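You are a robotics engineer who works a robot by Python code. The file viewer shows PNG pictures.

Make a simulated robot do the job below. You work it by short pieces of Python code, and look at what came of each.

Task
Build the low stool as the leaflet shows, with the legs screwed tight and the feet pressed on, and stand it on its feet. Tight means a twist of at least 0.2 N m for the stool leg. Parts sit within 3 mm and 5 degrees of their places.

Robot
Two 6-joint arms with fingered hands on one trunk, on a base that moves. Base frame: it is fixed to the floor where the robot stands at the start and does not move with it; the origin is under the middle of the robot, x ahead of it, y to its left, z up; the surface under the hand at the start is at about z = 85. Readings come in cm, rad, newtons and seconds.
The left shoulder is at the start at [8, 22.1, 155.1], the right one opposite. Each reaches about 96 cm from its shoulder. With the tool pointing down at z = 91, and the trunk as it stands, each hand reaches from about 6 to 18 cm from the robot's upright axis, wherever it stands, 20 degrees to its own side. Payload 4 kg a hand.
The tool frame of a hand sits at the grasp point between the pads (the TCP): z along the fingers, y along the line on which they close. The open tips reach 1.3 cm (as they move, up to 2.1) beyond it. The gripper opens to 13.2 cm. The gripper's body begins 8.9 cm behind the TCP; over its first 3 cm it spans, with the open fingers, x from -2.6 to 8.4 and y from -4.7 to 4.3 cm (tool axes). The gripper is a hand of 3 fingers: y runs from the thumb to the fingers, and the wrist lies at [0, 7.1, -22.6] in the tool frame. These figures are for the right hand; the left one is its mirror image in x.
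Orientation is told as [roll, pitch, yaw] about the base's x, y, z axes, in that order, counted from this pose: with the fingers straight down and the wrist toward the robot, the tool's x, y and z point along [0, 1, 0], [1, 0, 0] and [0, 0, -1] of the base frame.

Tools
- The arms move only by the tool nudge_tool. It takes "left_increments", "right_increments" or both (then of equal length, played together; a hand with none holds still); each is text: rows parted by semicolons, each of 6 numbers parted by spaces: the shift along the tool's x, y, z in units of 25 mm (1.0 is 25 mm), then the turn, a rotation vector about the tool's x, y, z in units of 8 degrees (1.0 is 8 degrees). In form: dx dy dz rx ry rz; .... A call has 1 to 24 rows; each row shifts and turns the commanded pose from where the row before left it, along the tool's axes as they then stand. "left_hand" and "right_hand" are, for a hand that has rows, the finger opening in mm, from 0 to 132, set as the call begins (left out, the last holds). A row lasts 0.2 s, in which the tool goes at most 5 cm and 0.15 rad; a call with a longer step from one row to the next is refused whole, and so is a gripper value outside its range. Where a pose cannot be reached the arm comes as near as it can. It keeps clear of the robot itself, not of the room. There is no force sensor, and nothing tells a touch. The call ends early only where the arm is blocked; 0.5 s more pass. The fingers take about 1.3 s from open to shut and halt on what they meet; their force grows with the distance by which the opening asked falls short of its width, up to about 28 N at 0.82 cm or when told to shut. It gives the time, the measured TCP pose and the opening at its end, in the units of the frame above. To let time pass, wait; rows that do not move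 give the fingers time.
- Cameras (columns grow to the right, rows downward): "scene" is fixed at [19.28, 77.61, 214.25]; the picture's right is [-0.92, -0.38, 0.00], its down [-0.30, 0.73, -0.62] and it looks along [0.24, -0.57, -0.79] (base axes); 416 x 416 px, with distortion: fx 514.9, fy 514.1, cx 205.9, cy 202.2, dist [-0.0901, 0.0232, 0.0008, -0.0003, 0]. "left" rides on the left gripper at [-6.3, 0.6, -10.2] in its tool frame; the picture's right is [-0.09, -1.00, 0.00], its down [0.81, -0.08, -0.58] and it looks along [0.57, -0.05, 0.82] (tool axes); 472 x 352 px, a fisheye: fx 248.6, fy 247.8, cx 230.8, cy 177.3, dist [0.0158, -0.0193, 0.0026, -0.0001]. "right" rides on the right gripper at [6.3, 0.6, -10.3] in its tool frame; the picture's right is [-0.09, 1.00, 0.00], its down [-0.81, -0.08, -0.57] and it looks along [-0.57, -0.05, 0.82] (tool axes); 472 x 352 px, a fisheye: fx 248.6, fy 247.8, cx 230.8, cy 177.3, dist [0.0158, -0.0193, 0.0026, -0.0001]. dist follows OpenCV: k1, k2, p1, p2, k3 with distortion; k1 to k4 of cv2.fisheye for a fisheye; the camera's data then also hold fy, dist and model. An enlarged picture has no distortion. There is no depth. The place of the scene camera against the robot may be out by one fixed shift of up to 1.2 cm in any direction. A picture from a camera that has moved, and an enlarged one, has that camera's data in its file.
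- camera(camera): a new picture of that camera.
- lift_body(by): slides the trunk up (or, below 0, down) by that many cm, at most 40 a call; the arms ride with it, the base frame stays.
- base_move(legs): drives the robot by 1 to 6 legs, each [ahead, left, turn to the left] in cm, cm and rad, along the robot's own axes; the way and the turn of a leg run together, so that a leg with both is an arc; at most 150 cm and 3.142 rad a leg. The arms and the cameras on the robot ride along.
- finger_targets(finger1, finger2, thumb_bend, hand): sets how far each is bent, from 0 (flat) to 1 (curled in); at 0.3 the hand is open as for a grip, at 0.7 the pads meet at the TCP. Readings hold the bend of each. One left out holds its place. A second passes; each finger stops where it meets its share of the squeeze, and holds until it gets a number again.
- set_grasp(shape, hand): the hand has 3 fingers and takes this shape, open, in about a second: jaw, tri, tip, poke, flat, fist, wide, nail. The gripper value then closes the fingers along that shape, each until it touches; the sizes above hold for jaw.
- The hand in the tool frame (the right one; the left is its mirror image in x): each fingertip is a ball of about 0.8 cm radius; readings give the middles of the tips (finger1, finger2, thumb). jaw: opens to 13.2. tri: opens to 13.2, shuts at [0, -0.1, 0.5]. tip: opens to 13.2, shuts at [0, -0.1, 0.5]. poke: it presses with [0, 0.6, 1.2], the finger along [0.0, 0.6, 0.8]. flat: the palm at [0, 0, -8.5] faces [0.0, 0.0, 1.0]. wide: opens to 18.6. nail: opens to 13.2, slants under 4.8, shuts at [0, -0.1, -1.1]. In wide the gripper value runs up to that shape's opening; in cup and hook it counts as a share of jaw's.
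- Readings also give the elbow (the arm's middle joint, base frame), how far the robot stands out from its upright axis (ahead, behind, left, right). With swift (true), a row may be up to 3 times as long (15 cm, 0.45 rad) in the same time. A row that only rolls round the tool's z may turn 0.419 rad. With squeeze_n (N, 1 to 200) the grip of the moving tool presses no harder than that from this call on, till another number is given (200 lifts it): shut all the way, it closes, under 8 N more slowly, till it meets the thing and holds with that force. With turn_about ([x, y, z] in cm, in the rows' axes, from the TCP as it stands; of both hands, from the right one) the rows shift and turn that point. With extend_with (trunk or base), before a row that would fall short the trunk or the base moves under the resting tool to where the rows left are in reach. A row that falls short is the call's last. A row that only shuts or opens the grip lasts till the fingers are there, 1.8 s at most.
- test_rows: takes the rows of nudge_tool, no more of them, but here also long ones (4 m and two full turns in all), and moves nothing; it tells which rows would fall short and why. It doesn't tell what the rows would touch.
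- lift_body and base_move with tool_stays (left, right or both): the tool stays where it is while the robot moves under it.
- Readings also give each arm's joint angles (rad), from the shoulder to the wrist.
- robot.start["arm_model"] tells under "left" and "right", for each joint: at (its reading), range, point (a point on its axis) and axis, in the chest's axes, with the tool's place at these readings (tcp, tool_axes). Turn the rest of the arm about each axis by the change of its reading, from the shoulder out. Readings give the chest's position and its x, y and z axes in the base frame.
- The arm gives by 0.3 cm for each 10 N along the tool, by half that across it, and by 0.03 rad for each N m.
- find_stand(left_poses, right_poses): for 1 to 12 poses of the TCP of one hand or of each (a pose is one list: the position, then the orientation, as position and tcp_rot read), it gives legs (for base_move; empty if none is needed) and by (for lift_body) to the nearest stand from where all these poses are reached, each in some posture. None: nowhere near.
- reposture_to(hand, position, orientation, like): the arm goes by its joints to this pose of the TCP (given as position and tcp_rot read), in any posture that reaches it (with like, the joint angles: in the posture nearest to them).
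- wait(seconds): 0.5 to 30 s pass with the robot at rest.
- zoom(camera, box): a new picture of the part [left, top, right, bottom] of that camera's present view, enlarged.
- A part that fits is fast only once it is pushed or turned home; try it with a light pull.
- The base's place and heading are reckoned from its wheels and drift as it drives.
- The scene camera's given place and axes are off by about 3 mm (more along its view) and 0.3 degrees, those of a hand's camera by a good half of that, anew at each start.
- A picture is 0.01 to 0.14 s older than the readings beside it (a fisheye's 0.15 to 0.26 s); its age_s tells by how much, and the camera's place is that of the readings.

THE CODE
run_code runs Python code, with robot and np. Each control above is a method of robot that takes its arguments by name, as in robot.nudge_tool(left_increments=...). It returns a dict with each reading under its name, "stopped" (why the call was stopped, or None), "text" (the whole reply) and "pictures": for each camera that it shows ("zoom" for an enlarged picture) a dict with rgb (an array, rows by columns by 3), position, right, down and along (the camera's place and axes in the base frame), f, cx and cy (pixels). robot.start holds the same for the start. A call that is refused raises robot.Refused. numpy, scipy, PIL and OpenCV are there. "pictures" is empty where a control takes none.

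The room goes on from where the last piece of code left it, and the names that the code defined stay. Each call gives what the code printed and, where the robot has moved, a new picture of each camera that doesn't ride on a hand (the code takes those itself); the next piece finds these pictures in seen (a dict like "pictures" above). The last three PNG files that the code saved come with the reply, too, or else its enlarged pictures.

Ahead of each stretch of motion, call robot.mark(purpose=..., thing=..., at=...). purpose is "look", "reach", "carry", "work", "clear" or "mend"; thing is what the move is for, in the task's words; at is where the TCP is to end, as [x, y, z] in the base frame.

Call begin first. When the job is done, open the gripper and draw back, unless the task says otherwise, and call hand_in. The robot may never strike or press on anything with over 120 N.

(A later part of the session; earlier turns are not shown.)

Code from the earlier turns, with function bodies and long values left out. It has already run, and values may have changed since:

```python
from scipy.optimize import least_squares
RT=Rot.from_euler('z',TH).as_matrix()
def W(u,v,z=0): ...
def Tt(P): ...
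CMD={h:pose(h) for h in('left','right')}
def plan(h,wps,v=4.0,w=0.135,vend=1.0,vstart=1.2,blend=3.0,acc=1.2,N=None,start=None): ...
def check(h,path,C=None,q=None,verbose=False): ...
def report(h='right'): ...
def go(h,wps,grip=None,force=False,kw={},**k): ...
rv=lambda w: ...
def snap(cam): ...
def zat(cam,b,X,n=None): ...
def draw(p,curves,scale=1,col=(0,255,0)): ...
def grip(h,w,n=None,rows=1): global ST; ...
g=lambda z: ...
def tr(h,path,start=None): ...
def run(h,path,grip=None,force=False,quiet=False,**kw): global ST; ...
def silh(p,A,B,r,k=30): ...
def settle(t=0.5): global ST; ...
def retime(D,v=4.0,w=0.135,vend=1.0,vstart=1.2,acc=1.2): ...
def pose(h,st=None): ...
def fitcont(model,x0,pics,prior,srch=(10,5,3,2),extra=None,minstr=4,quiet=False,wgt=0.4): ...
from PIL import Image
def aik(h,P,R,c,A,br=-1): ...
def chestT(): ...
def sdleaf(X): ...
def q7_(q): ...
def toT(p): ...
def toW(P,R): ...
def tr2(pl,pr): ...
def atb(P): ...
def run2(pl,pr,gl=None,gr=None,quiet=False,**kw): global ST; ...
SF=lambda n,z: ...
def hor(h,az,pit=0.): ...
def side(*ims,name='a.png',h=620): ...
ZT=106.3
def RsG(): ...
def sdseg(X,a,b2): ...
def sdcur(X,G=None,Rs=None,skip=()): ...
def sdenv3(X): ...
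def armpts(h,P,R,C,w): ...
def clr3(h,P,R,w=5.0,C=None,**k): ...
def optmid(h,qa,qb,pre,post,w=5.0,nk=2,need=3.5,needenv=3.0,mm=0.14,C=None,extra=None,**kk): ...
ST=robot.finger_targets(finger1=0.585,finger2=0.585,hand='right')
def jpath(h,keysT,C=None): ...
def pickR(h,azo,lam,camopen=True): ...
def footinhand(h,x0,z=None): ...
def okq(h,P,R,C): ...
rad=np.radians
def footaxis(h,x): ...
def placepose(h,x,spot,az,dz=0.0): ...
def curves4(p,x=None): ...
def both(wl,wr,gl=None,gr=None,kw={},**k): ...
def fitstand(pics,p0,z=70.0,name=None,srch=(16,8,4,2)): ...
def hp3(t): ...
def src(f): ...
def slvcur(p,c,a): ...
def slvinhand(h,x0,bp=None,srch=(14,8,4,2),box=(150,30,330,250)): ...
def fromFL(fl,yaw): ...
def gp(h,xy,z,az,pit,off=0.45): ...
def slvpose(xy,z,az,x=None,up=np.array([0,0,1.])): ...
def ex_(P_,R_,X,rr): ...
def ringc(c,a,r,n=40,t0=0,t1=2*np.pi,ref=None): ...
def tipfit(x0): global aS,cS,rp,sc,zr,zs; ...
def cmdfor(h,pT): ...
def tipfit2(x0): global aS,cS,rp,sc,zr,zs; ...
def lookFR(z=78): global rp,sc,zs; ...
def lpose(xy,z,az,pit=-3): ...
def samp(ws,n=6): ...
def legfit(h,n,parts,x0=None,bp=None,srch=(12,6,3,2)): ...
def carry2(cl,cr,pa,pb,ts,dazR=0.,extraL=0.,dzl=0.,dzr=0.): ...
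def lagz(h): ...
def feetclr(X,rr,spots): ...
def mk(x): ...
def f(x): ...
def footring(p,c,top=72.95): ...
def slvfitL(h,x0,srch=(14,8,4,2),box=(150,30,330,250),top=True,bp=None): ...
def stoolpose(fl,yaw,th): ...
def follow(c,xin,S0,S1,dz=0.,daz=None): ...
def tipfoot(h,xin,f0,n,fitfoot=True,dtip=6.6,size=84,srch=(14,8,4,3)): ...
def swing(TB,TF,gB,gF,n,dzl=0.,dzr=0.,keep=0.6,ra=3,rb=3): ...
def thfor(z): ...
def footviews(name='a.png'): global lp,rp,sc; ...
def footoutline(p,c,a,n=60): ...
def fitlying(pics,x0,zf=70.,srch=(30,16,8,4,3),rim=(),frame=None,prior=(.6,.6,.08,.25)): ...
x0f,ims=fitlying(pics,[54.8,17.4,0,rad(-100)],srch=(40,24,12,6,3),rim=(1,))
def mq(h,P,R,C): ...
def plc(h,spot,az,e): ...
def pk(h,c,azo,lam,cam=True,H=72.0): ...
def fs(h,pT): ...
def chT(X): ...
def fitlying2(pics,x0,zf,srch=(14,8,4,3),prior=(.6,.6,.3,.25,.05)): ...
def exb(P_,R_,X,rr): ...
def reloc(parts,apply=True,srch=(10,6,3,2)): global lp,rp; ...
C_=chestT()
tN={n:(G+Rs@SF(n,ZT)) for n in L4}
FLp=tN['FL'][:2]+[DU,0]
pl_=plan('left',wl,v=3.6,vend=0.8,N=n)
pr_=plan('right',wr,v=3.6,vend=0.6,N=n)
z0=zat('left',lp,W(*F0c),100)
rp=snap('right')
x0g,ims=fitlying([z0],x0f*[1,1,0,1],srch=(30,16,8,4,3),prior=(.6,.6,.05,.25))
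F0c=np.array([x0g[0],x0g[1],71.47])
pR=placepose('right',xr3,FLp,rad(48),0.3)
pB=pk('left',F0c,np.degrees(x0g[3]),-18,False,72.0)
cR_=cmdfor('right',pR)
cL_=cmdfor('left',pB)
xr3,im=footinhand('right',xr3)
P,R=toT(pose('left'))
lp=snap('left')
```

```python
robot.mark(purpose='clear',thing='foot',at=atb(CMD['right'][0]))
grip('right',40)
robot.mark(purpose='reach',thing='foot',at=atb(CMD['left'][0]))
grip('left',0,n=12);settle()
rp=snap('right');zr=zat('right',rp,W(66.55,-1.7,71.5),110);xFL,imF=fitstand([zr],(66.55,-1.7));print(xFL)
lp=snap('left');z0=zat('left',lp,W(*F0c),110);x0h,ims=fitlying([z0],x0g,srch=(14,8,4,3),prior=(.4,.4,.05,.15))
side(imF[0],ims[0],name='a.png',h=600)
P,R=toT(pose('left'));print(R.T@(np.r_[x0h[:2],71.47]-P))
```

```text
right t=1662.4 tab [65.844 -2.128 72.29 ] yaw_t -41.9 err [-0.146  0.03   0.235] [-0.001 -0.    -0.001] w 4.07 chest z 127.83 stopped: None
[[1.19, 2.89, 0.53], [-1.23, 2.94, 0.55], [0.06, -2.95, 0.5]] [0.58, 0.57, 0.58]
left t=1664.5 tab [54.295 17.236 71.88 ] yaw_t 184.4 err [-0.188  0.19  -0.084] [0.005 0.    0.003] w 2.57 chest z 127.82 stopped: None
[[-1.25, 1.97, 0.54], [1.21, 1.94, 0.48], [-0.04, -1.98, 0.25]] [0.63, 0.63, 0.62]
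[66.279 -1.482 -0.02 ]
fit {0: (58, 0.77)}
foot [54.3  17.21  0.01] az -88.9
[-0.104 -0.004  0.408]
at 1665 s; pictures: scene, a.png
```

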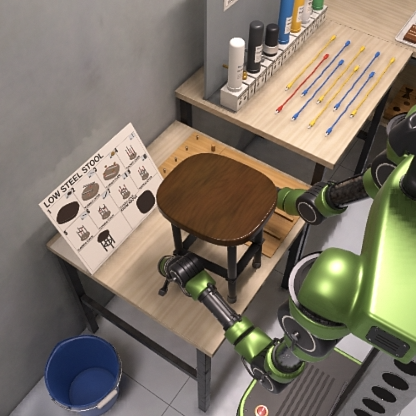

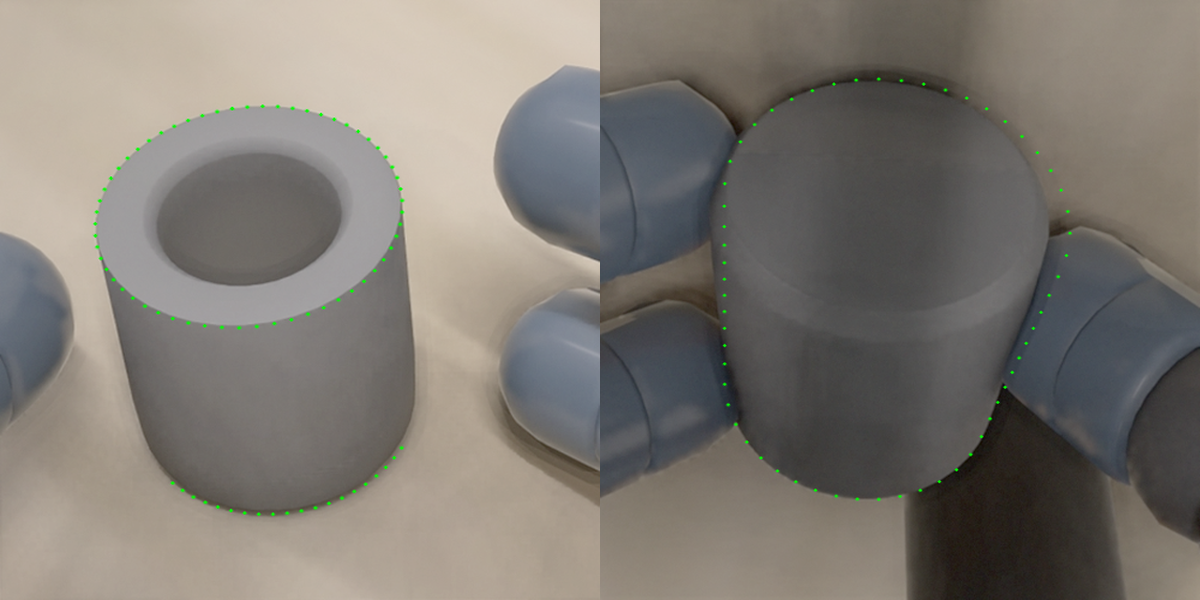

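```python
SFL=xFL[:2].copy();C_=chestT()
cr=toT(CMD['right']);cl=toT(CMD['left'])
gFL=gp('right',tN['FL'][:2]+[0.3,0],75.7,40,-10,0.4);preFL=(gFL[0]-gFL[1][:,2]*4.2,gFL[1])
r1=(cr[0]-cr[1][:,2]*1.6+[0.1,0,2.6],cr[1])
def mkR(x): return [r1]+[(np.array(x[4*i:4*i+3]),hor('right',x[4*i+3]*0.1,rad(-14+2*i))) for i in range(2)]+[preFL]
x0=np.array([61,-8,77,8.2,55,-9.5,77,7.4])
def f(x):
    r=[]
    for p in samp(mkR(x)):
        X,rr,q,ex=armpts('right',*p,C_,4.4);r+=[max(0,1.8-(sdcur(X)-rr).min()),20*max(0,0.16-okq('right',*p,C_)),max(0,1.5-(sdenv3(X)-rr).min())]
    return np.r_[r,0.1*(x-x0)]
xR=least_squares(f,x0).x;print(xR.round(1))
S_=np.array([58,26.4]);o2=-4
pLay=pk('left',S_,o2,-18,False,cl[0][2]+0.03)
wl=[(cl[0]+[0,0.6,1.5],cl[1]),(np.array([55.5,23,74.5]),pickR('left',rad(-55),rad(-18),False)),(pLay[0]+[0,0,1.3],pLay[1]),pLay]
wr=mkR(xR)
wl=[toW(*p) for p in wl];wr=[toW(*p) for p in wr]
n=max(len(plan('left',wl,v=3.2,vend=0.5,vstart=0.7,blend=1.5)),len(plan('right',wr,v=3.2,vend=0.8,vstart=0.7,blend=2)))
pl_=plan('left',wl,v=3.2,vend=0.5,vstart=0.7,blend=1.5,N=n);pr_=plan('right',wr,v=3.2,vend=0.8,vstart=0.7,blend=2,N=n)
for a,b_ in zip(pl_,pr_):
    X,rr,q,ex=armpts('right',*toT(b_),C_,4.2);print(Tt(a[0]).round(1),clr3('left',*toT(a),w=2.8),'|',Tt(b_[0]).round(1),clr3('right',*toT(b_),w=4.2),round(float(feetclr(X,rr,[SFL])),1))
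print(tr2(pl_,pr_)[:80])
```

```text
[ 66.2 -13.   77.7   7.6  55.1  -9.4  76.9   6.6]
[54.5 17.5 73. ] (2.0, 1.3, 0.29) | [65.8 -2.4 72.8] (0.8, -0.8, 0.3) 0.5
[54.7 18.5 73.6] (3.0, 1.9, 0.38) | [65.4 -3.  74.2] (0.5, 0.5, 0.27) 1.4
[54.9 19.8 73.9] (3.5, 2.2, 0.51) | [65.3 -4.7 75.5] (1.3, 1.4, 0.23) 2.4
[55.1 21.  74.1] (4.1, 2.4, 0.65) | [65.5 -7.  76.1] (3.2, 2.0, 0.21) 3.6
[55.4 22.3 74.4] (4.4, 2.7, 0.75) | [65.8 -9.3 76.7] (5.0, 2.6, 0.19) 5.4
[55.6 23.2 74.4] (4.2, 2.7, 0.75) | [ 66.  -11.7  77.3] (6.7, 3.2, 0.17) 7.4
[56.  23.7 74.3] (4.0, 2.6, 0.76) | [ 64.2 -12.3  77.5] (6.4, 3.4, 0.16) 8.5
[56.3 24.2 74.1] (3.8, 2.4, 0.7) | [ 61.9 -11.6  77.4] (5.4, 3.2, 0.16) 8.8
[56.6 24.7 73.9] (3.7, 2.2, 0.63) | [ 59.6 -10.8  77.2] (4.7, 3.1, 0.17) 9.6
[57.  25.1 73.7] (3.7, 2.0, 0.56) | [ 57.3 -10.1  77.1] (3.9, 2.9, 0.17) 10.8
[57.3 25.6 73.6] (3.7, 1.9, 0.49) | [55.3 -8.9 76.9] (3.5, 2.8, 0.19) 11.3
[57.6 26.1 73.4] (3.7, 1.7, 0.41) | [54.2 -6.9 76.7] (2.8, 2.6, 0.21) 10.7
[57.9 26.4 73. ] (3.1, 1.3, 0.37) | [53.6 -5.4 76.6] (2.8, 2.5, 0.23) 10.3
[57.9 26.4 72. ] (3.1, 0.3, 0.39) | [53.3 -4.6 76.5] (2.7, 2.4, 0.24) 10.1
every row is in reach
left fingertips at the last pose, as now bent (base frame)
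at 1665 s; pictures: scene
```

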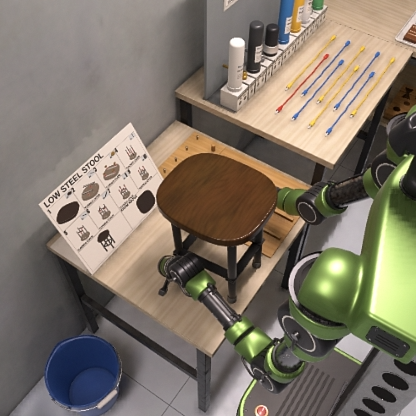

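```python
r1=(cr[0]-cr[1][:,2]*2.0+[0.6,-0.3,2.2],cr[1])
wr=[toW(*p) for p in mkR(np.array([63.0,-10.5,77.3,7.5,55.1,-9.2,76.9,6.7]))]
n=max(len(plan('left',wl,v=3.2,vend=0.5,vstart=0.7,blend=1.5)),len(plan('right',wr,v=3.2,vend=0.8,vstart=0.7,blend=2.5)))
pl_=plan('left',wl,v=3.2,vend=0.5,vstart=0.7,blend=1.5,N=n);pr_=plan('right',wr,v=3.2,vend=0.8,vstart=0.7,blend=2.5,N=n)
cR=np.array([clr3('right',*toT(b_),w=4.2) for b_ in pr_]);print(cR[:,0],cR[:,2].min())
assert cR[:,0].min()>0.7
robot.mark(purpose='carry',thing='foot',at=atb(wl[-1][0]))
run2(pl_,pr_);settle();report('left');report('right')
P,R=toT(pose('left'));print('tips z',(np.array(ST['left_fingertips'])@R.T+P)[:,2],'foot z',(P+R@np.array([-0.1,0,0.41])))
lp=snap('left');rp=snap('right');side(g(lp),draw(dict(rp,rgb=g(rp)),curves4(rp),1.8),name='a.png',h=620)
```

```text
[0.9 0.8 0.9 1.7 2.7 3.7 4.1 3.9 3.4 3.3 3.  2.7 2.8 2.7] 0.17
left t=1668.4 tab [57.755 26.626 71.92 ] yaw_t -93.9 err [-0.106  0.216 -0.074] [ 0.003 -0.003  0.002] w 2.65 chest z 127.82 stopped: None
right t=1668.4 tab [53.039 -4.365 76.6  ] yaw_t -50.2 err [-0.247  0.199  0.101] [ 0.002  0.005 -0.003] w 4.15 chest z 127.82 stopped: None
left t=1668.9 tab [57.81  26.506 72.05 ] yaw_t -94.0 err [-0.051  0.097  0.056] [ 0.003 -0.003 -0.   ] w 2.65 chest z 127.82 stopped: None
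right t=1668.9 tab [53.042 -4.375 76.6  ] yaw_t -50.2 err [-0.244  0.19   0.101] [ 0.002  0.005 -0.003] w 4.15 chest z 127.82 stopped: None
tips z [71.303 71.89  71.736] foot z [57.843 26.505 71.629]
at 1669 s; pictures: scene, a.png
```

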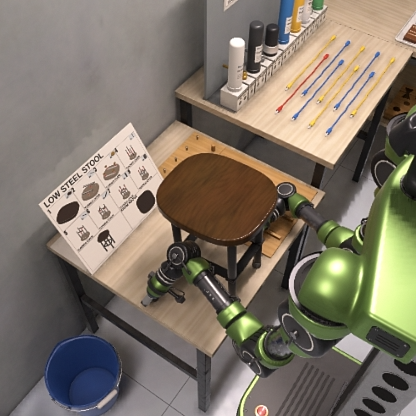

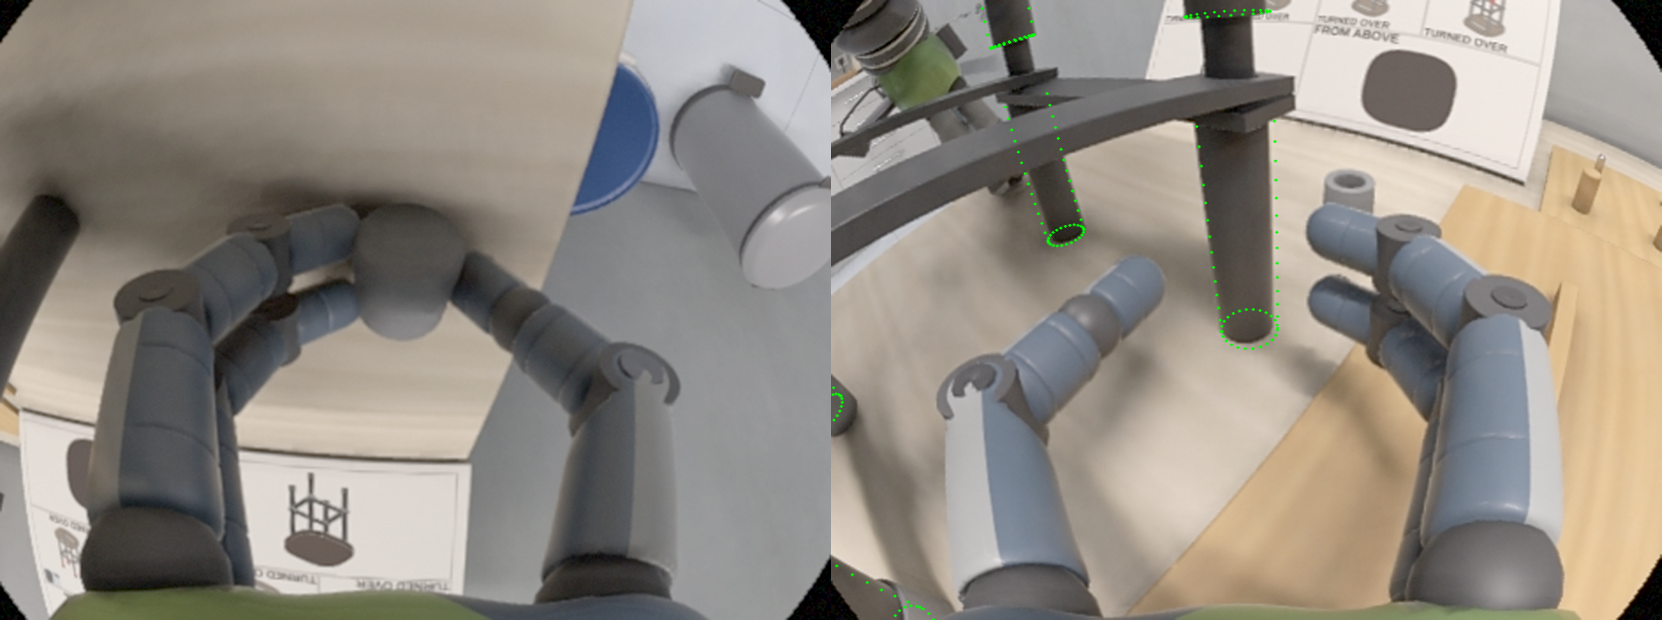

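```python
Pc,Rc=toT(CMD['left']);run('left',[toW(Pc-[0,0,0.12],Rc),toW(Pc-[0,0,0.2],Rc)])
robot.mark(purpose='clear',thing='foot',at=atb(CMD['left'][0]+[0,0,4]))
grip('left',42);settle()
c0=np.array([57.85,26.5,71.47])
lp=snap('left');z0=zat('left',lp,W(*c0),110);x1,ims=fitlying([z0],[57.85,26.5,0,rad(-4)],srch=(20,10,5,3),prior=(.4,.4,.05,.15))
settle();lp=snap('left');z0=zat('left',lp,W(*c0),110);x2,ims2=fitlying([z0],x1,srch=(10,5,3),prior=(.4,.4,.05,.15))
side(ims[0],ims2[0],name='a.png',h=560);report('left')
```

```text
left t=1669.7 tab [57.826 26.635 71.86 ] yaw_t -94.0 err [-0.036  0.226  0.066] [ 0.003 -0.003 -0.   ] w 2.65 chest z 127.88 stopped: None
left t=1671.1 tab [57.874 26.649 71.84 ] yaw_t -94.0 err [0.012 0.239 0.046] [ 0.001 -0.003 -0.   ] w 4.4 chest z 127.88 stopped: None
[[-1.18, 3.25, 0.49], [1.23, 2.8, 0.56], [-0.01, -3.0, 0.42]] [0.56, 0.58, 0.57]
fit {0: (58, 0.21)}
foot [57.9  26.52  0.  ] az -4.8
fit {0: (59, 0.27)}
foot [57.9  26.52 -0.  ] az -4.8
left t=1672.1 tab [57.849 26.59  71.9  ] yaw_t -94.0 err [-0.013  0.18   0.106] [-0.001 -0.001 -0.   ] w 4.3 chest z 127.88 stopped: None
at 1672 s; pictures: scene, a.png
```

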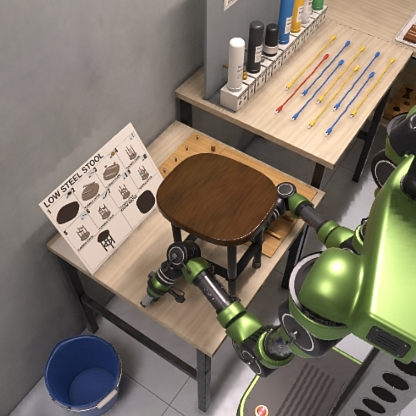

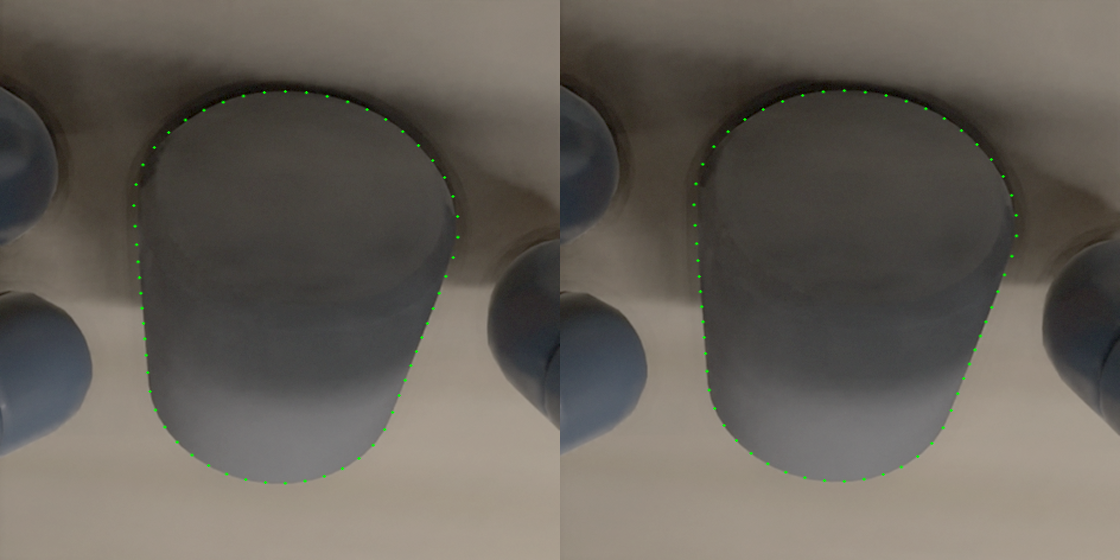

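```python
F0c=np.array([x2[0],x2[1],71.47]);o2=np.degrees(x2[3]);C_=chestT()
cl=toT(CMD['left']);up1=(cl[0]+[0,0,3.4],cl[1])
lam2=18;pG=pk('left',F0c+0.1*np.array([1,0,0]),o2,lam2,True,72.0);preG=(pG[0]+[0.4,0,3.3],pG[1])
print(mq('left',*pG,C_),mq('left',*preG,C_))
q1_=q7_(aik('left',*up1,*C_)[0]);q2_=q7_(aik('left',*preG,*C_)[0])
def exf(P_,R_,X,rr): return 2*max(0,74.3-(X[:,2]-rr).min())
ks=optmid('left',q1_,q2_,[q1_],[],w=4.6,nk=3,extra=exf,mm=0.15,need=3.0)
D,Q=jpath('left',ks+[preG]);pth=retime(D,v=4.0,w=0.145,vstart=0.8,vend=0.8)
print(len(pth),check('left',pth),tr('left',pth))
for a in pth:
    X,rr,q,ex=armpts('left',*toT(a),C_,4.6);print(Tt(a[0]).round(1),(RT.T@a[1])[:,2].round(2),clr3('left',*toT(a),w=4.6),round(float((X[:,2]-rr).min()),1))
```

```text
(array([-0.01,  0.58,  0.95,  0.7 , -1.83,  1.69]), 0.18) (array([-0.01,  0.58,  1.05,  0.72, -1.9 ,  1.76]), 0.11)
29 (0.106, 0.14, array([-0.012,  0.579,  0.   ,  1.047,  0.719, -1.902,  1.757])) (True, 'every row is in reach')
[57.8 26.4 73.2] [ 0.31 -0.02 -0.95] (3.1, 1.5, 0.37) 71.5
[58.3 26.5 75.5] [ 0.32 -0.02 -0.95] (1.7, 3.8, 0.33) 73.8
[60.3 28.1 76.1] [ 0.39 -0.04 -0.92] (1.6, 4.5, 0.35) 74.5
[62.1 29.9 76.5] [ 0.46 -0.05 -0.88] (2.5, 5.0, 0.38) 74.9
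[63.6 31.9 76.9] [ 0.53 -0.04 -0.85] (3.8, 5.6, 0.4) 75.1
[65.  33.9 77.3] [ 0.6  -0.03 -0.8 ] (5.4, 6.2, 0.42) 75.3
[66.2 35.8 77.8] [ 0.65 -0.01 -0.76] (6.9, 7.0, 0.44) 75.5
[67.4 37.4 78.2] [ 0.7   0.01 -0.71] (8.3, 8.2, 0.46) 75.8
[68.4 38.7 78.7] [ 0.74  0.04 -0.67] (9.3, 9.4, 0.47) 76.0
[69.4 38.8 79.1] [ 0.78  0.06 -0.63] (9.6, 10.2, 0.47) 76.2
[69.9 37.3 79. ] [ 0.78  0.07 -0.62] (8.7, 9.3, 0.43) 75.8
[69.8 34.8 78.4] [ 0.76  0.06 -0.65] (7.2, 6.8, 0.37) 75.2
[69.4 31.9 77.8] [ 0.72  0.05 -0.7 ] (5.6, 4.8, 0.29) 74.6
[68.8 29.1 77.4] [ 0.67  0.04 -0.74] (4.0, 4.3, 0.22) 74.3
[68.8 27.2 77.5] [ 0.63  0.04 -0.77] (3.1, 4.4, 0.18) 74.4
[69.8 26.8 78.1] [ 0.62  0.07 -0.78] (3.0, 5.0, 0.19) 75.0
[71.1 26.7 79.1] [ 0.61  0.1  -0.79] (3.3, 6.0, 0.2) 76.0
[72.4 26.9 80.1] [ 0.59  0.13 -0.8 ] (3.7, 7.1, 0.21) 77.1
[73.2 27.2 80.9] [ 0.56  0.15 -0.82] (4.0, 6.8, 0.23) 78.0
[73.5 27.5 81.1] [ 0.51  0.17 -0.84] (4.5, 6.7, 0.24) 78.4
[72.9 27.7 80.6] [ 0.44  0.19 -0.88] (4.8, 7.1, 0.24) 78.1
[71.6 27.7 79.5] [ 0.36  0.18 -0.92] (5.1, 7.2, 0.24) 77.2
[69.9 27.6 78.5] [ 0.26  0.17 -0.95] (5.5, 6.4, 0.23) 76.4
[68.  27.5 77.6] [ 0.15  0.16 -0.98] (6.0, 5.7, 0.22) 75.7
[65.9 27.3 76.8] [ 0.04  0.13 -0.99] (6.4, 5.1, 0.19) 75.1
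[63.5 27.  76.1] [-0.08  0.1  -0.99] (6.9, 4.6, 0.17) 74.6
[61.2 26.8 75.7] [-0.19  0.06 -0.98] (6.3, 4.2, 0.14) 74.2
[59.5 26.6 75.4] [-0.27  0.04 -0.96] (5.8, 3.8, 0.12) 73.8
[58.5 26.5 75.3] [-0.31  0.03 -0.95] (5.6, 3.6, 0.11) 73.6
at 1672 s; pictures: scene
```

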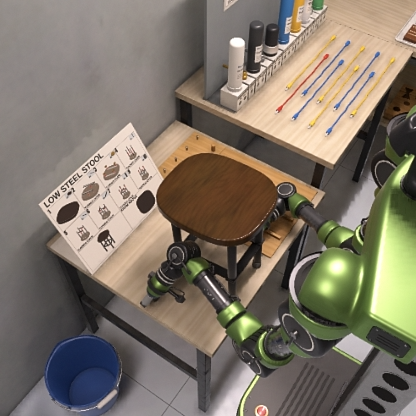

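```python
up0=(cl[0]+[0,0,1.3],rv([-rad(3),0,0])@cl[1]);up1=(cl[0]+[0.3,0.2,4.0],rv([-rad(14),0,0])@cl[1])
print(mq('left',*up1,C_),clr3('left',*up1,w=4.4))
q0_=q7_(aik('left',*up0,*C_)[0]);q1_=q7_(aik('left',*up1,*C_)[0])
def exf(P_,R_,X,rr): return 2*max(0,74.0-(X[:,2]-rr).min())
ks=optmid('left',q1_,q2_,[q0_,q1_],[],w=4.6,nk=2,extra=exf,mm=0.13,need=3.0)
D,Q=jpath('left',ks+[preG]);pth=retime(D,v=4.0,w=0.145,vstart=0.8,vend=0.8)
print(len(pth),check('left',pth),tr('left',pth))
for a in pth:
    X,rr,q,ex=armpts('left',*toT(a),C_,4.4);print(Tt(a[0]).round(1),(RT.T@a[1])[:,2].round(2),clr3('left',*toT(a),w=4.4),round(float((X[:,2]-rr).min()),1),round(float((sdseg(X,F0c-[1.2,0,0],F0c+[1.2,0,0])-1.5-rr).min()),1))
```

```text
(array([-0.19,  0.16,  1.72, -0.5 , -1.64, -1.4 ]), 0.36) (2.8, 3.9, 0.36)
28 (0.106, 0.14, array([-0.012,  0.579,  0.   ,  1.047,  0.719, -1.902,  1.757])) (True, 'every row is in reach')
[57.9 26.4 73.1] [ 0.31 -0.07 -0.95] (3.8, 1.5, 0.38) 71.5 0.7
[58.1 26.6 74.7] [ 0.31 -0.16 -0.94] (2.6, 3.0, 0.37) 73.0 1.5
[58.1 26.3 75.7] [ 0.3  -0.28 -0.91] (3.1, 3.7, 0.36) 73.7 1.6
[58.9 25.3 75.9] [ 0.33 -0.35 -0.87] (3.6, 3.6, 0.34) 73.6 0.9
[60.3 24.8 76.4] [ 0.39 -0.38 -0.84] (3.9, 3.9, 0.33) 73.9 1.1
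[61.9 24.7 76.9] [ 0.46 -0.38 -0.8 ] (3.9, 4.2, 0.32) 74.2 2.0
[63.5 24.8 77.5] [ 0.52 -0.36 -0.77] (4.0, 4.6, 0.31) 74.6 3.1
[65.  25.  78.1] [ 0.58 -0.33 -0.75] (3.9, 5.1, 0.3) 75.1 3.9
[66.5 25.4 78.6] [ 0.62 -0.29 -0.72] (3.9, 5.5, 0.29) 75.5 4.7
[67.8 25.7 79.1] [ 0.66 -0.25 -0.7 ] (3.9, 5.9, 0.28) 75.9 5.6
[69.1 26.  79.6] [ 0.69 -0.21 -0.69] (3.9, 6.4, 0.28) 76.4 6.4
[70.4 26.2 80.3] [ 0.71 -0.16 -0.68] (4.0, 7.0, 0.27) 77.0 7.3
[72.  26.4 81.3] [ 0.73 -0.12 -0.68] (4.2, 8.0, 0.26) 78.0 8.8
[73.5 26.5 82.4] [ 0.73 -0.07 -0.68] (4.6, 7.6, 0.26) 79.1 10.6
[74.8 26.6 83.4] [ 0.72 -0.03 -0.69] (4.8, 6.7, 0.25) 80.2 12.4
[75.7 26.7 84.1] [ 0.7   0.01 -0.71] (4.8, 5.9, 0.25) 81.0 13.8
[76.  26.9 84.3] [ 0.66  0.05 -0.75] (4.9, 5.6, 0.24) 81.3 14.6
[75.6 27.  83.7] [ 0.61  0.08 -0.79] (4.8, 5.7, 0.23) 80.9 14.5
[74.4 27.2 82.4] [ 0.53  0.1  -0.84] (5.0, 6.2, 0.23) 79.8 13.3
[73.  27.3 81.1] [ 0.45  0.12 -0.88] (5.3, 7.1, 0.22) 78.7 11.9
[71.3 27.4 79.8] [ 0.36  0.13 -0.93] (5.6, 7.7, 0.2) 77.7 10.4
[69.5 27.4 78.7] [ 0.26  0.13 -0.96] (5.9, 6.7, 0.19) 76.7 8.7
[67.5 27.3 77.7] [ 0.15  0.12 -0.98] (6.2, 6.0, 0.18) 76.0 6.9
[65.4 27.2 76.9] [ 0.03  0.11 -0.99] (6.6, 5.3, 0.16) 75.3 5.0
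[63.2 27.  76.2] [-0.08  0.09 -0.99] (7.0, 4.8, 0.14) 74.8 3.4
[61.  26.8 75.7] [-0.19  0.06 -0.98] (6.3, 4.2, 0.13) 74.2 2.4
[59.4 26.6 75.4] [-0.27  0.04 -0.96] (5.9, 3.8, 0.11) 73.8 2.2
[58.5 26.5 75.3] [-0.31  0.03 -0.95] (5.7, 3.6, 0.11) 73.6 1.9
at 1672 s; pictures: scene
```

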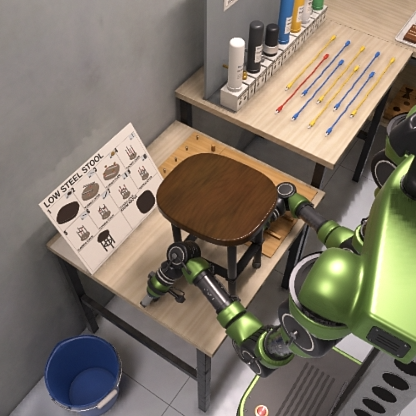

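```python
pth=[(p[0]+[0,0,0.45*np.exp(-((i-4)/2.2)**2)],p[1]) for i,p in enumerate(pth)]
robot.mark(purpose='reach',thing='foot',at=atb(toW(*pG)[0]))
run('left',pth,grip=46);settle()
lp=snap('left');z0=zat('left',lp,W(*F0c),110);x4,ims=fitlying2([z0],[F0c[0],F0c[1],0,rad(o2),-0.045],70.,srch=(30,16,8,4,3),prior=(.6,.6,.06,.25,.01))
side(ims[0],g(lp),name='a.png',h=600);report('left')
```

```text
left t=1678.8 tab [58.613 26.682 75.15 ] yaw_t 85.3 err [ 0.073  0.176 -0.15 ] [0.001 0.003 0.001] w 4.63 chest z 127.82 stopped: None
fit {0: (80, 0.46)}
foot [58.04 26.56 -0.03] az -4.9 slope -0.046
left t=1679.3 tab [58.613 26.682 75.16 ] yaw_t 85.3 err [ 0.073  0.176 -0.14 ] [0.001 0.001 0.001] w 4.63 chest z 127.82 stopped: None
at 1679 s; pictures: scene, a.png
```

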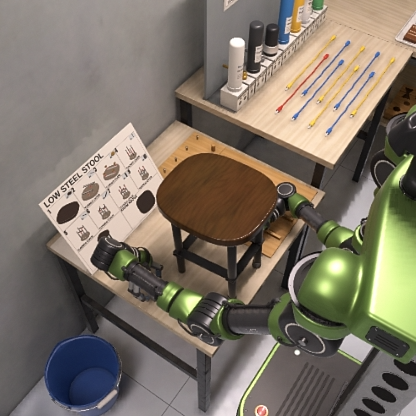

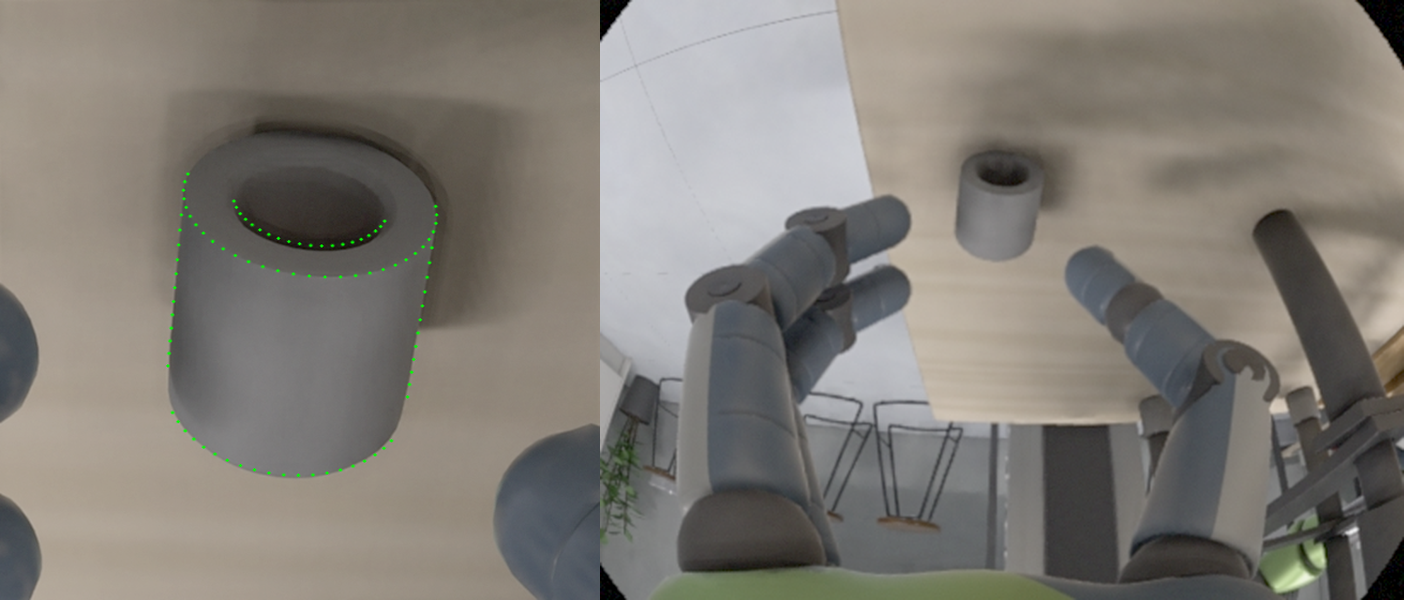

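```python
F0c=np.array([x4[0],x4[1],71.47]);o2=np.degrees(x4[3])
pG=pk('left',F0c+0.12*np.array([1,0,0]),o2,18,True,72.2)
go('left',[cmdfor('left',pG)],v=1.4,vstart=0.8,vend=0.4);settle()
P,R=toT(pose('left'));x_=R.T@(F0c-P);print('foot in tool',x_)
assert abs(x_[1])<0.45 and abs(x_[0])<0.5
grip('left',0,n=12);settle()
xl0_,im=footinhand('left',[x_[0],0,x_[2],rad(17),0]);Image.fromarray(im).save('a.png')
```

```text
left t=1680.5 tab [58.251 26.382 72.09 ] yaw_t 85.3 err [ 0.02   0.011 -0.25 ] [0.002 0.002 0.004] w 4.63 chest z 127.82 stopped: None
foot in tool [0.008 0.153 0.644]
left t=1682.8 tab [58.241 26.379 72.08 ] yaw_t 85.3 err [ 0.011  0.008 -0.26 ] [0.002 0.002 0.004] w 2.69 chest z 127.82 stopped: None
[[-1.23, 1.96, 0.51], [1.22, 2.16, 0.5], [-0.06, -1.95, 0.27]] [0.63, 0.62, 0.63]
fit {0: (75, 0.19)}
left foot in hand [0.114 0.201 0.751] elev 15.4 side 0.2
at 1683 s; pictures: scene, a.png
```

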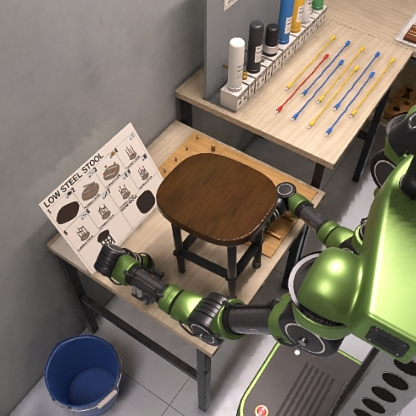

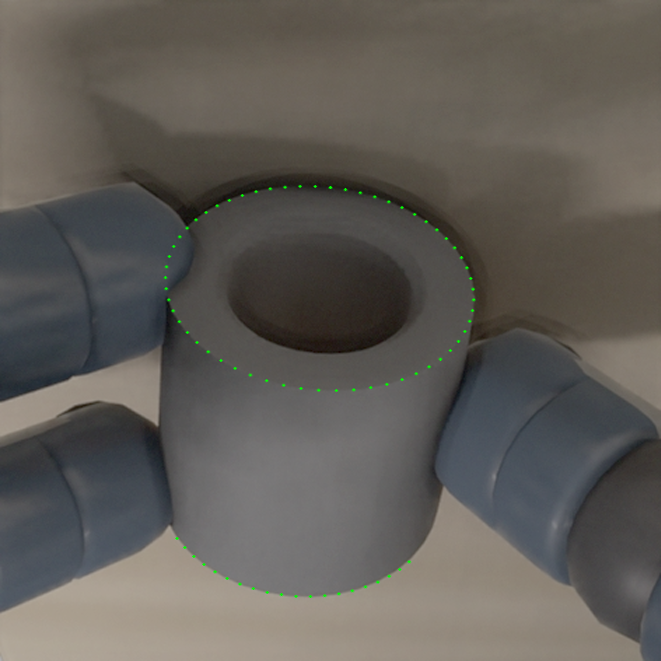

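```python
def sleevebase(bp,cam,n,size=None,z1=4.0,srch=(20,10,5,3)):
    Rs,G=RsG();T=G+Rs@SF(n,ZT);a=W(*(-Rs[:,2]));d=np.linalg.norm(W(*T)-bp['position']);z=zat(cam,bp,W(*T)+a*1.8,size or int(248*7.5/d))
    def model(x,k):
        B=W(x[0],x[1],70.07);return silh(z,B+a*0.5,B+a*z1,1.25,16)+[ringc(B,a,1.25,20,-1.1,1.1,z['position'])]
    x=fitcont(model,T[:2].copy(),[z],np.array([.5,.5]),srch=srch,minstr=1.5,quiet=True);return x,draw(dict(z,rgb=g(z)),model(x,0),560/z['rgb'].shape[0])
rp=snap('right');bFL,i1=sleevebase(rp,'right','FL');zr=zat('right',rp,W(SFL[0],SFL[1],71.5),50);xq,i2=fitstand([zr],SFL,srch=(20,10,5,3))
bBL,i3=sleevebase(rp,'right','BL')
print('FL',bFL,'SFL',xq,'offset',xq[:2]-bFL,'BL by right',bBL)
side(i1,i2[0],i3,name='a.png',h=560)
SBL=SFL+15.05*np.array([-np.sin(rad(0.4)),np.cos(rad(0.4))]);print(SBL)
pL=placepose('left',xl0_,SBL,rad(-52),0.3);preL=(pL[0]+[0,0,1.5],pL[1])
cl=toT(CMD['left']);up1=(cl[0]+[0.5,0,2.5],cl[1]);viaL=(pL[0]-pL[1][:,2]*4+[1.5,1,3.0],pL[1])
q1_=q7_(aik('left',*up1,*C_)[0]);q2_=q7_(aik('left',*viaL,*C_)[0])
ks=optmid('left',q1_,q2_,[q1_],[q2_],w=3.0,nk=1,extra=lambda P_,R_,X,rr:max(0,73.0-(X[:,2]-rr).min()),mm=0.13,need=3.0,needenv=2.5)
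D,Q=jpath('left',ks+[preL]);pth=retime(D,v=3.6,w=0.14,vstart=0.7,vend=0.6)
print(len(pth),check('left',pth),tr('left',pth))
for a in pth: print(Tt(a[0]).round(1),(RT.T@a[1])[:,2].round(2),clr3('left',*toT(a),w=3.0))
```

```text
FL [56.537 -1.45 ] SFL [66.281 -1.383 -0.093] offset [9.745 0.067] BL by right [56.465 13.261]
[66.174 13.567]
18 (0.123, 0.16, array([ 0.035,  0.426,  0.   ,  0.781,  1.345, -1.58 , -0.2  ])) (True, 'every row is in reach')
[58.6 26.4 73.5] [-0.31  0.03 -0.95] (6.4, 1.8, 0.14)
[59.2 26.1 74.9] [-0.29 -0.01 -0.96] (6.2, 3.1, 0.12)
[60.2 25.4 74.9] [-0.22 -0.07 -0.97] (6.0, 3.1, 0.14)
[61.4 24.7 74.8] [-0.14 -0.13 -0.98] (5.8, 3.0, 0.15)
[62.5 24.  74.8] [-0.05 -0.19 -0.98] (5.7, 3.0, 0.16)
[63.6 23.3 74.9] [ 0.03 -0.25 -0.97] (5.7, 2.9, 0.17)
[64.7 22.6 75.1] [ 0.11 -0.31 -0.94] (5.6, 3.0, 0.19)
[65.7 21.8 75.5] [ 0.19 -0.38 -0.91] (5.6, 3.2, 0.2)
[66.5 21.1 76. ] [ 0.26 -0.44 -0.86] (5.6, 3.6, 0.22)
[67.1 20.4 76.5] [ 0.33 -0.51 -0.79] (5.5, 4.1, 0.23)
[67.2 19.7 76.6] [ 0.39 -0.58 -0.72] (5.1, 4.2, 0.24)
[66.8 19.1 76.6] [ 0.44 -0.64 -0.63] (4.5, 4.1, 0.25)
[66.1 18.7 76.4] [ 0.48 -0.7  -0.53] (3.8, 4.0, 0.26)
[65.3 18.3 76.2] [ 0.52 -0.74 -0.42] (3.3, 3.9, 0.28)
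[64.8 18.1 76. ] [ 0.57 -0.76 -0.31] (3.3, 3.8, 0.3)
[65.2 16.8 75.3] [ 0.6  -0.76 -0.25] (2.6, 3.2, 0.36)
[65.5 14.9 74.2] [ 0.6  -0.76 -0.26] (1.5, 2.0, 0.41)
[65.6 14.  73.6] [ 0.59 -0.76 -0.27] (1.2, 1.5, 0.43)
at 1683 s; pictures: scene, a.png
```

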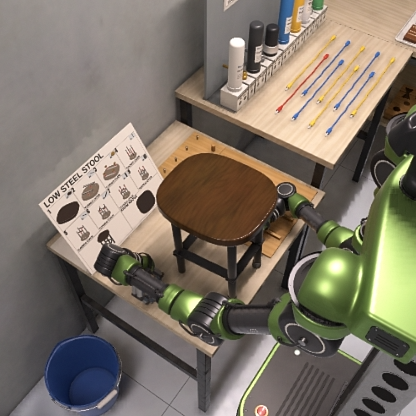

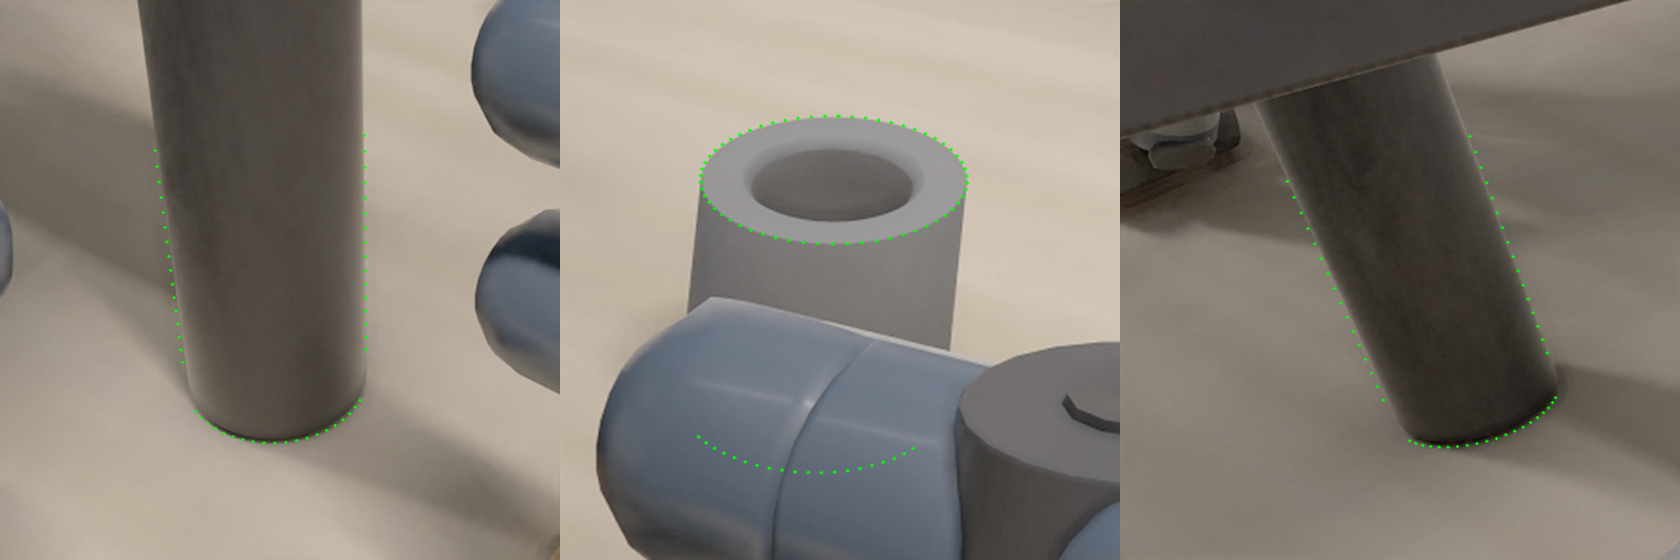

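```python
robot.mark(purpose='carry',thing='foot',at=atb(toW(*pL)[0]))
run('left',pth);settle();report('left');print(ST['left_width'])
xl0_,im=footinhand('left',xl0_)
lp=snap('left');P,R=pose('left');print('foot now',Tt(P+R@xl0_[:3]),Tt(R@footaxis('left',xl0_)))
zq=zat('left',lp,W(SFL[0],SFL[1],71.5),50);xq2,i2=fitstand([zq],SFL,srch=(24,12,6,3));print('SFL by left',xq2)
side(im,i2[0],draw(dict(lp,rgb=g(lp)),curves4(lp),1.8),name='a.png',h=600)
```

```text
left t=1687.4 tab [65.673 14.205 73.4  ] yaw_t 38.1 err [ 0.086  0.215 -0.184] [-0.004 -0.002  0.002] w 2.63 chest z 127.82 stopped: None
left t=1687.9 tab [65.669 14.183 73.41 ] yaw_t 38.1 err [ 0.081  0.193 -0.174] [-0.004 -0.002  0.002] w 2.63 chest z 127.82 stopped: None
2.63
fit {0: (78, 0.03)}
left foot in hand [0.108 0.109 0.788] elev 16.8 side -0.7
foot now [66.208 13.675 73.1  ] [-0.028  0.014  1.   ]
SFL by left [66.304 -1.363  0.035]
at 1688 s; pictures: scene
```

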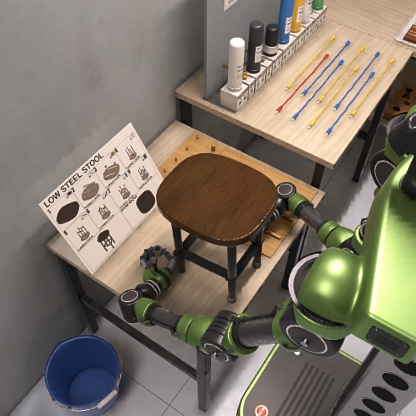

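```python
side(im,i2[0],draw(dict(lp,rgb=g(lp)),curves4(lp),1.8),name='d.png',h=600)
```

```text
at 1688 s; pictures: none, as the robot has not moved
```

View d.png

```text
The path d.png is not an absolute path, it should start with `/`. Maybe you meant /d.png?
```

```python
import os
print(os.getcwd(),[(f,os.path.getsize(f)) for f in os.listdir('.') if f.endswith('.png')][:40])
print(Image.open('d.png').size)
```

```text
/workdir/runs/start0 [('r.png', 216003), ('a.png', 1160297), ('c.png', 842426), ('sc.png', 275523), ('d.png', 1160297), ('l.png', 211509), ('b.png', 784103)]
(2004, 600)
at 1688 s; pictures: none, as the robot has not moved
```

```python
side(im,i2[0],draw(dict(lp,rgb=g(lp)),curves4(lp),1.8),name='a.png',h=560)
```

```text
at 1688 s; pictures: a.png
```

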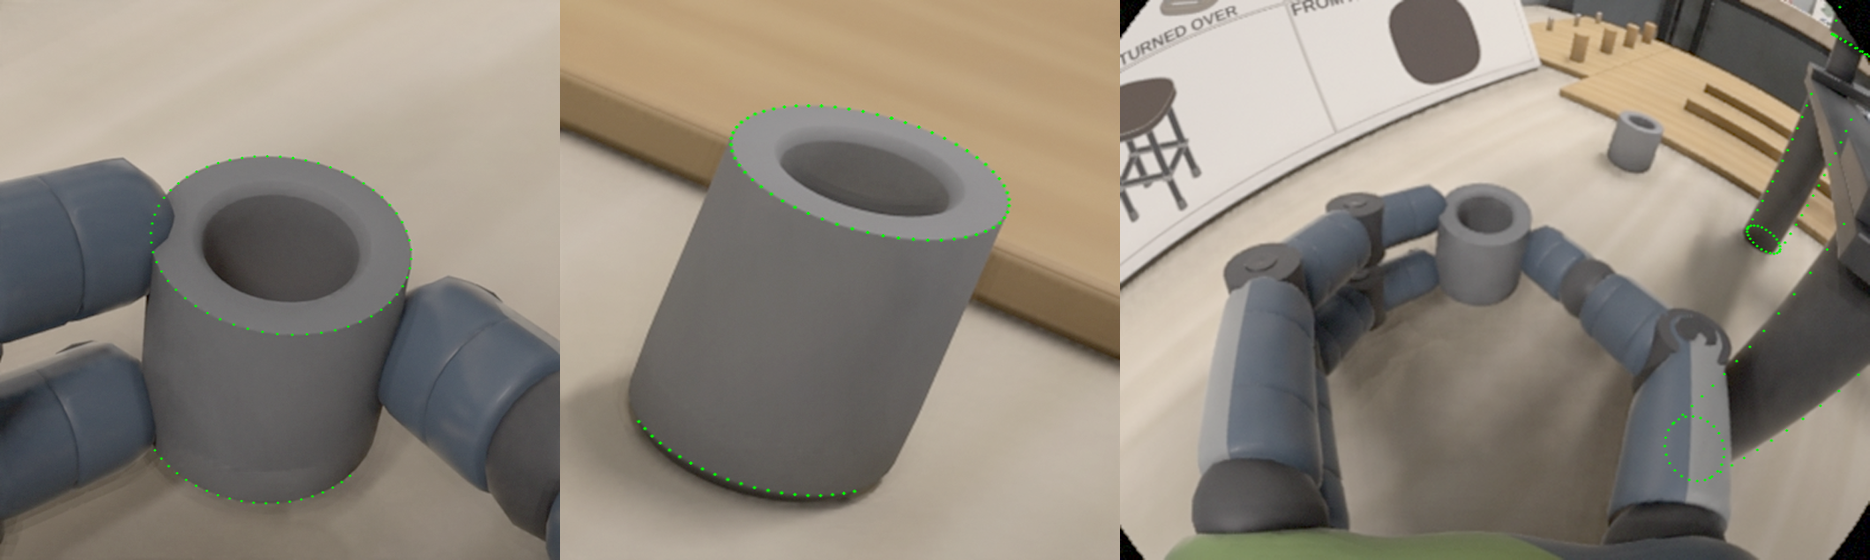

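```python
SFL=np.array([66.29,-1.41]);SBL=SFL+15.03*np.array([-np.sin(rad(0.4)),np.cos(rad(0.4))])
pL=placepose('left',xl0_,SBL,rad(-52),0.25);tz=(np.array(ST['left_fingertips'])@pL[1].T+pL[0])[:,2];print(SBL,tz)
dz=max(0,70.85-tz.min());pL=(pL[0]+[0,0,dz],pL[1])
go('left',[cmdfor('left',pL)],v=0.8,vstart=0.6,vend=0.35);settle();report('left')
P,R=pose('left');print('foot now',Tt(P+R@xl0_[:3]),Tt(R@footaxis('left',xl0_)),'tips z',(np.array(ST['left_fingertips'])@R.T+P)[:,2])
lp=snap('left');zq=zat('left',lp,W(SFL[0],SFL[1],71.5),50);xq2,i2=fitstand([zq],SFL,srch=(12,6,3));print('SFL by left',xq2)
_,im=footinhand('left',xl0_);side(im,i2[0],name='a.png',h=560)
```

```text
[66.185 13.62 ] [72.985 70.831 72.004]
left t=1688.7 tab [65.464 13.989 71.92 ] yaw_t 38.1 err [-0.111  0.059 -0.33 ] [0.    0.004 0.004] w 2.63 chest z 127.82 stopped: None
left t=1689.2 tab [65.477 13.982 71.92 ] yaw_t 38.1 err [-0.099  0.052 -0.33 ] [0.    0.004 0.004] w 2.63 chest z 127.82 stopped: None
foot now [66.004 13.48  71.583] [ 0.006 -0.004  1.   ] tips z [72.839 70.65  71.87 ]
SFL by left [66.178 -1.462 -0.093]
fit {0: (76, 0.1)}
left foot in hand [0.107 0.113 0.788] elev 16.8 side -0.5
at 1689 s; pictures: scene, a.png
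```

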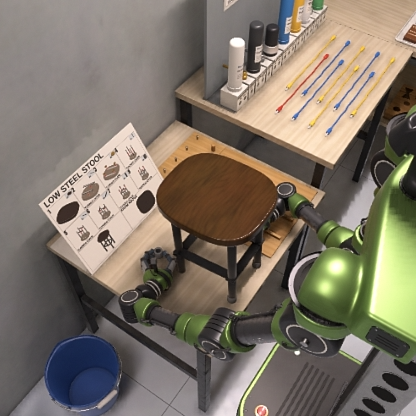

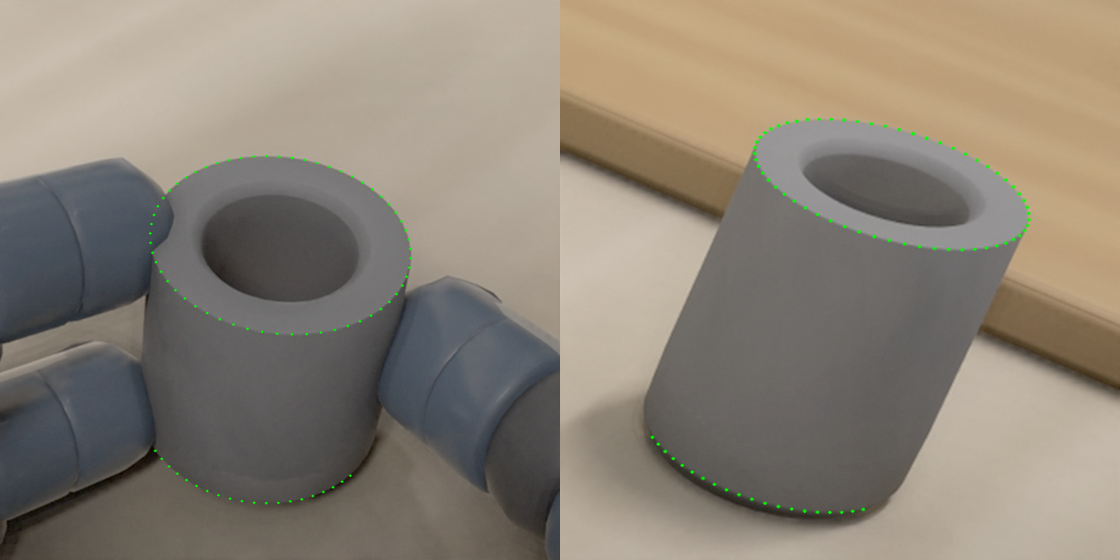

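```python
robot.mark(purpose='clear',thing='foot',at=atb(CMD['left'][0]))
grip('left',42);settle()
lp=snap('left');zb=zat('left',lp,W(66.0,13.48,71.5),110);xBL,i1=fitstand([zb],(66.0,13.48));zq=zat('left',lp,W(SFL[0],SFL[1],71.5),50);xq2,i2=fitstand([zq],SFL,srch=(12,6,3))
print(xBL,xq2,np.linalg.norm(xBL[:2]-xq2[:2]));side(i1[0],i2[0],name='a.png',h=500)
cl=toT(CMD['left'])
gBLs=gp('left',tN['BL'][:2]+[0.3,0],75.7,-40,-10,0.4);preBL=(gBLs[0]-gBLs[1][:,2]*4.2,gBLs[1])
l1=(cl[0]-cl[1][:,2]*2.0+[0.6,0.3,2.2],cl[1])
wl=[l1,(np.array([62.8,22.2,77.3]),hor('left',rad(-45),rad(-14))),(np.array([55.0,21.0,76.9]),hor('left',rad(-40),rad(-12))),preBL]
pth=plan('left',[toW(*p) for p in wl],v=3.2,vend=0.8,vstart=0.7,blend=2.5)
for a in pth:
    X,rr,q,ex=armpts('left',*toT(a),C_,4.3);print(Tt(a[0]).round(1),clr3('left',*toT(a),w=4.3),round(float(feetclr(X,rr,[xBL])),1))
```

```text
left t=1690.6 tab [65.798 14.022 72.13 ] yaw_t 38.2 err [ 0.223  0.091 -0.12 ] [0.003 0.002 0.005] w 4.2 chest z 127.82 stopped: None
[[-1.16, 2.82, 0.49], [1.27, 2.81, 0.48], [0.04, -2.96, 0.35]] [0.58, 0.58, 0.57]
[66.207 13.485  0.043] [66.394 -1.53   0.048] 15.01572723513727
[65.4 14.6 73.2] (0.7, 1.1, 0.41) 0.8
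[64.9 16.  74.9] (1.1, 2.7, 0.38) 2.2
[64.  18.6 76. ] (2.4, 3.9, 0.36) 4.2
[62.8 21.2 77. ] (3.8, 4.8, 0.35) 6.7
[60.  21.8 77.2] (4.0, 5.0, 0.37) 8.8
[57.  21.3 77. ] (3.4, 4.9, 0.4) 10.4
[54.6 19.6 76.8] (3.1, 4.7, 0.46) 10.7
[53.6 17.5 76.6] (2.8, 4.5, 0.52) 10.2
[53.2 16.3 76.5] (2.7, 4.4, 0.55) 10.1
at 1691 s; pictures: scene, a.png
```

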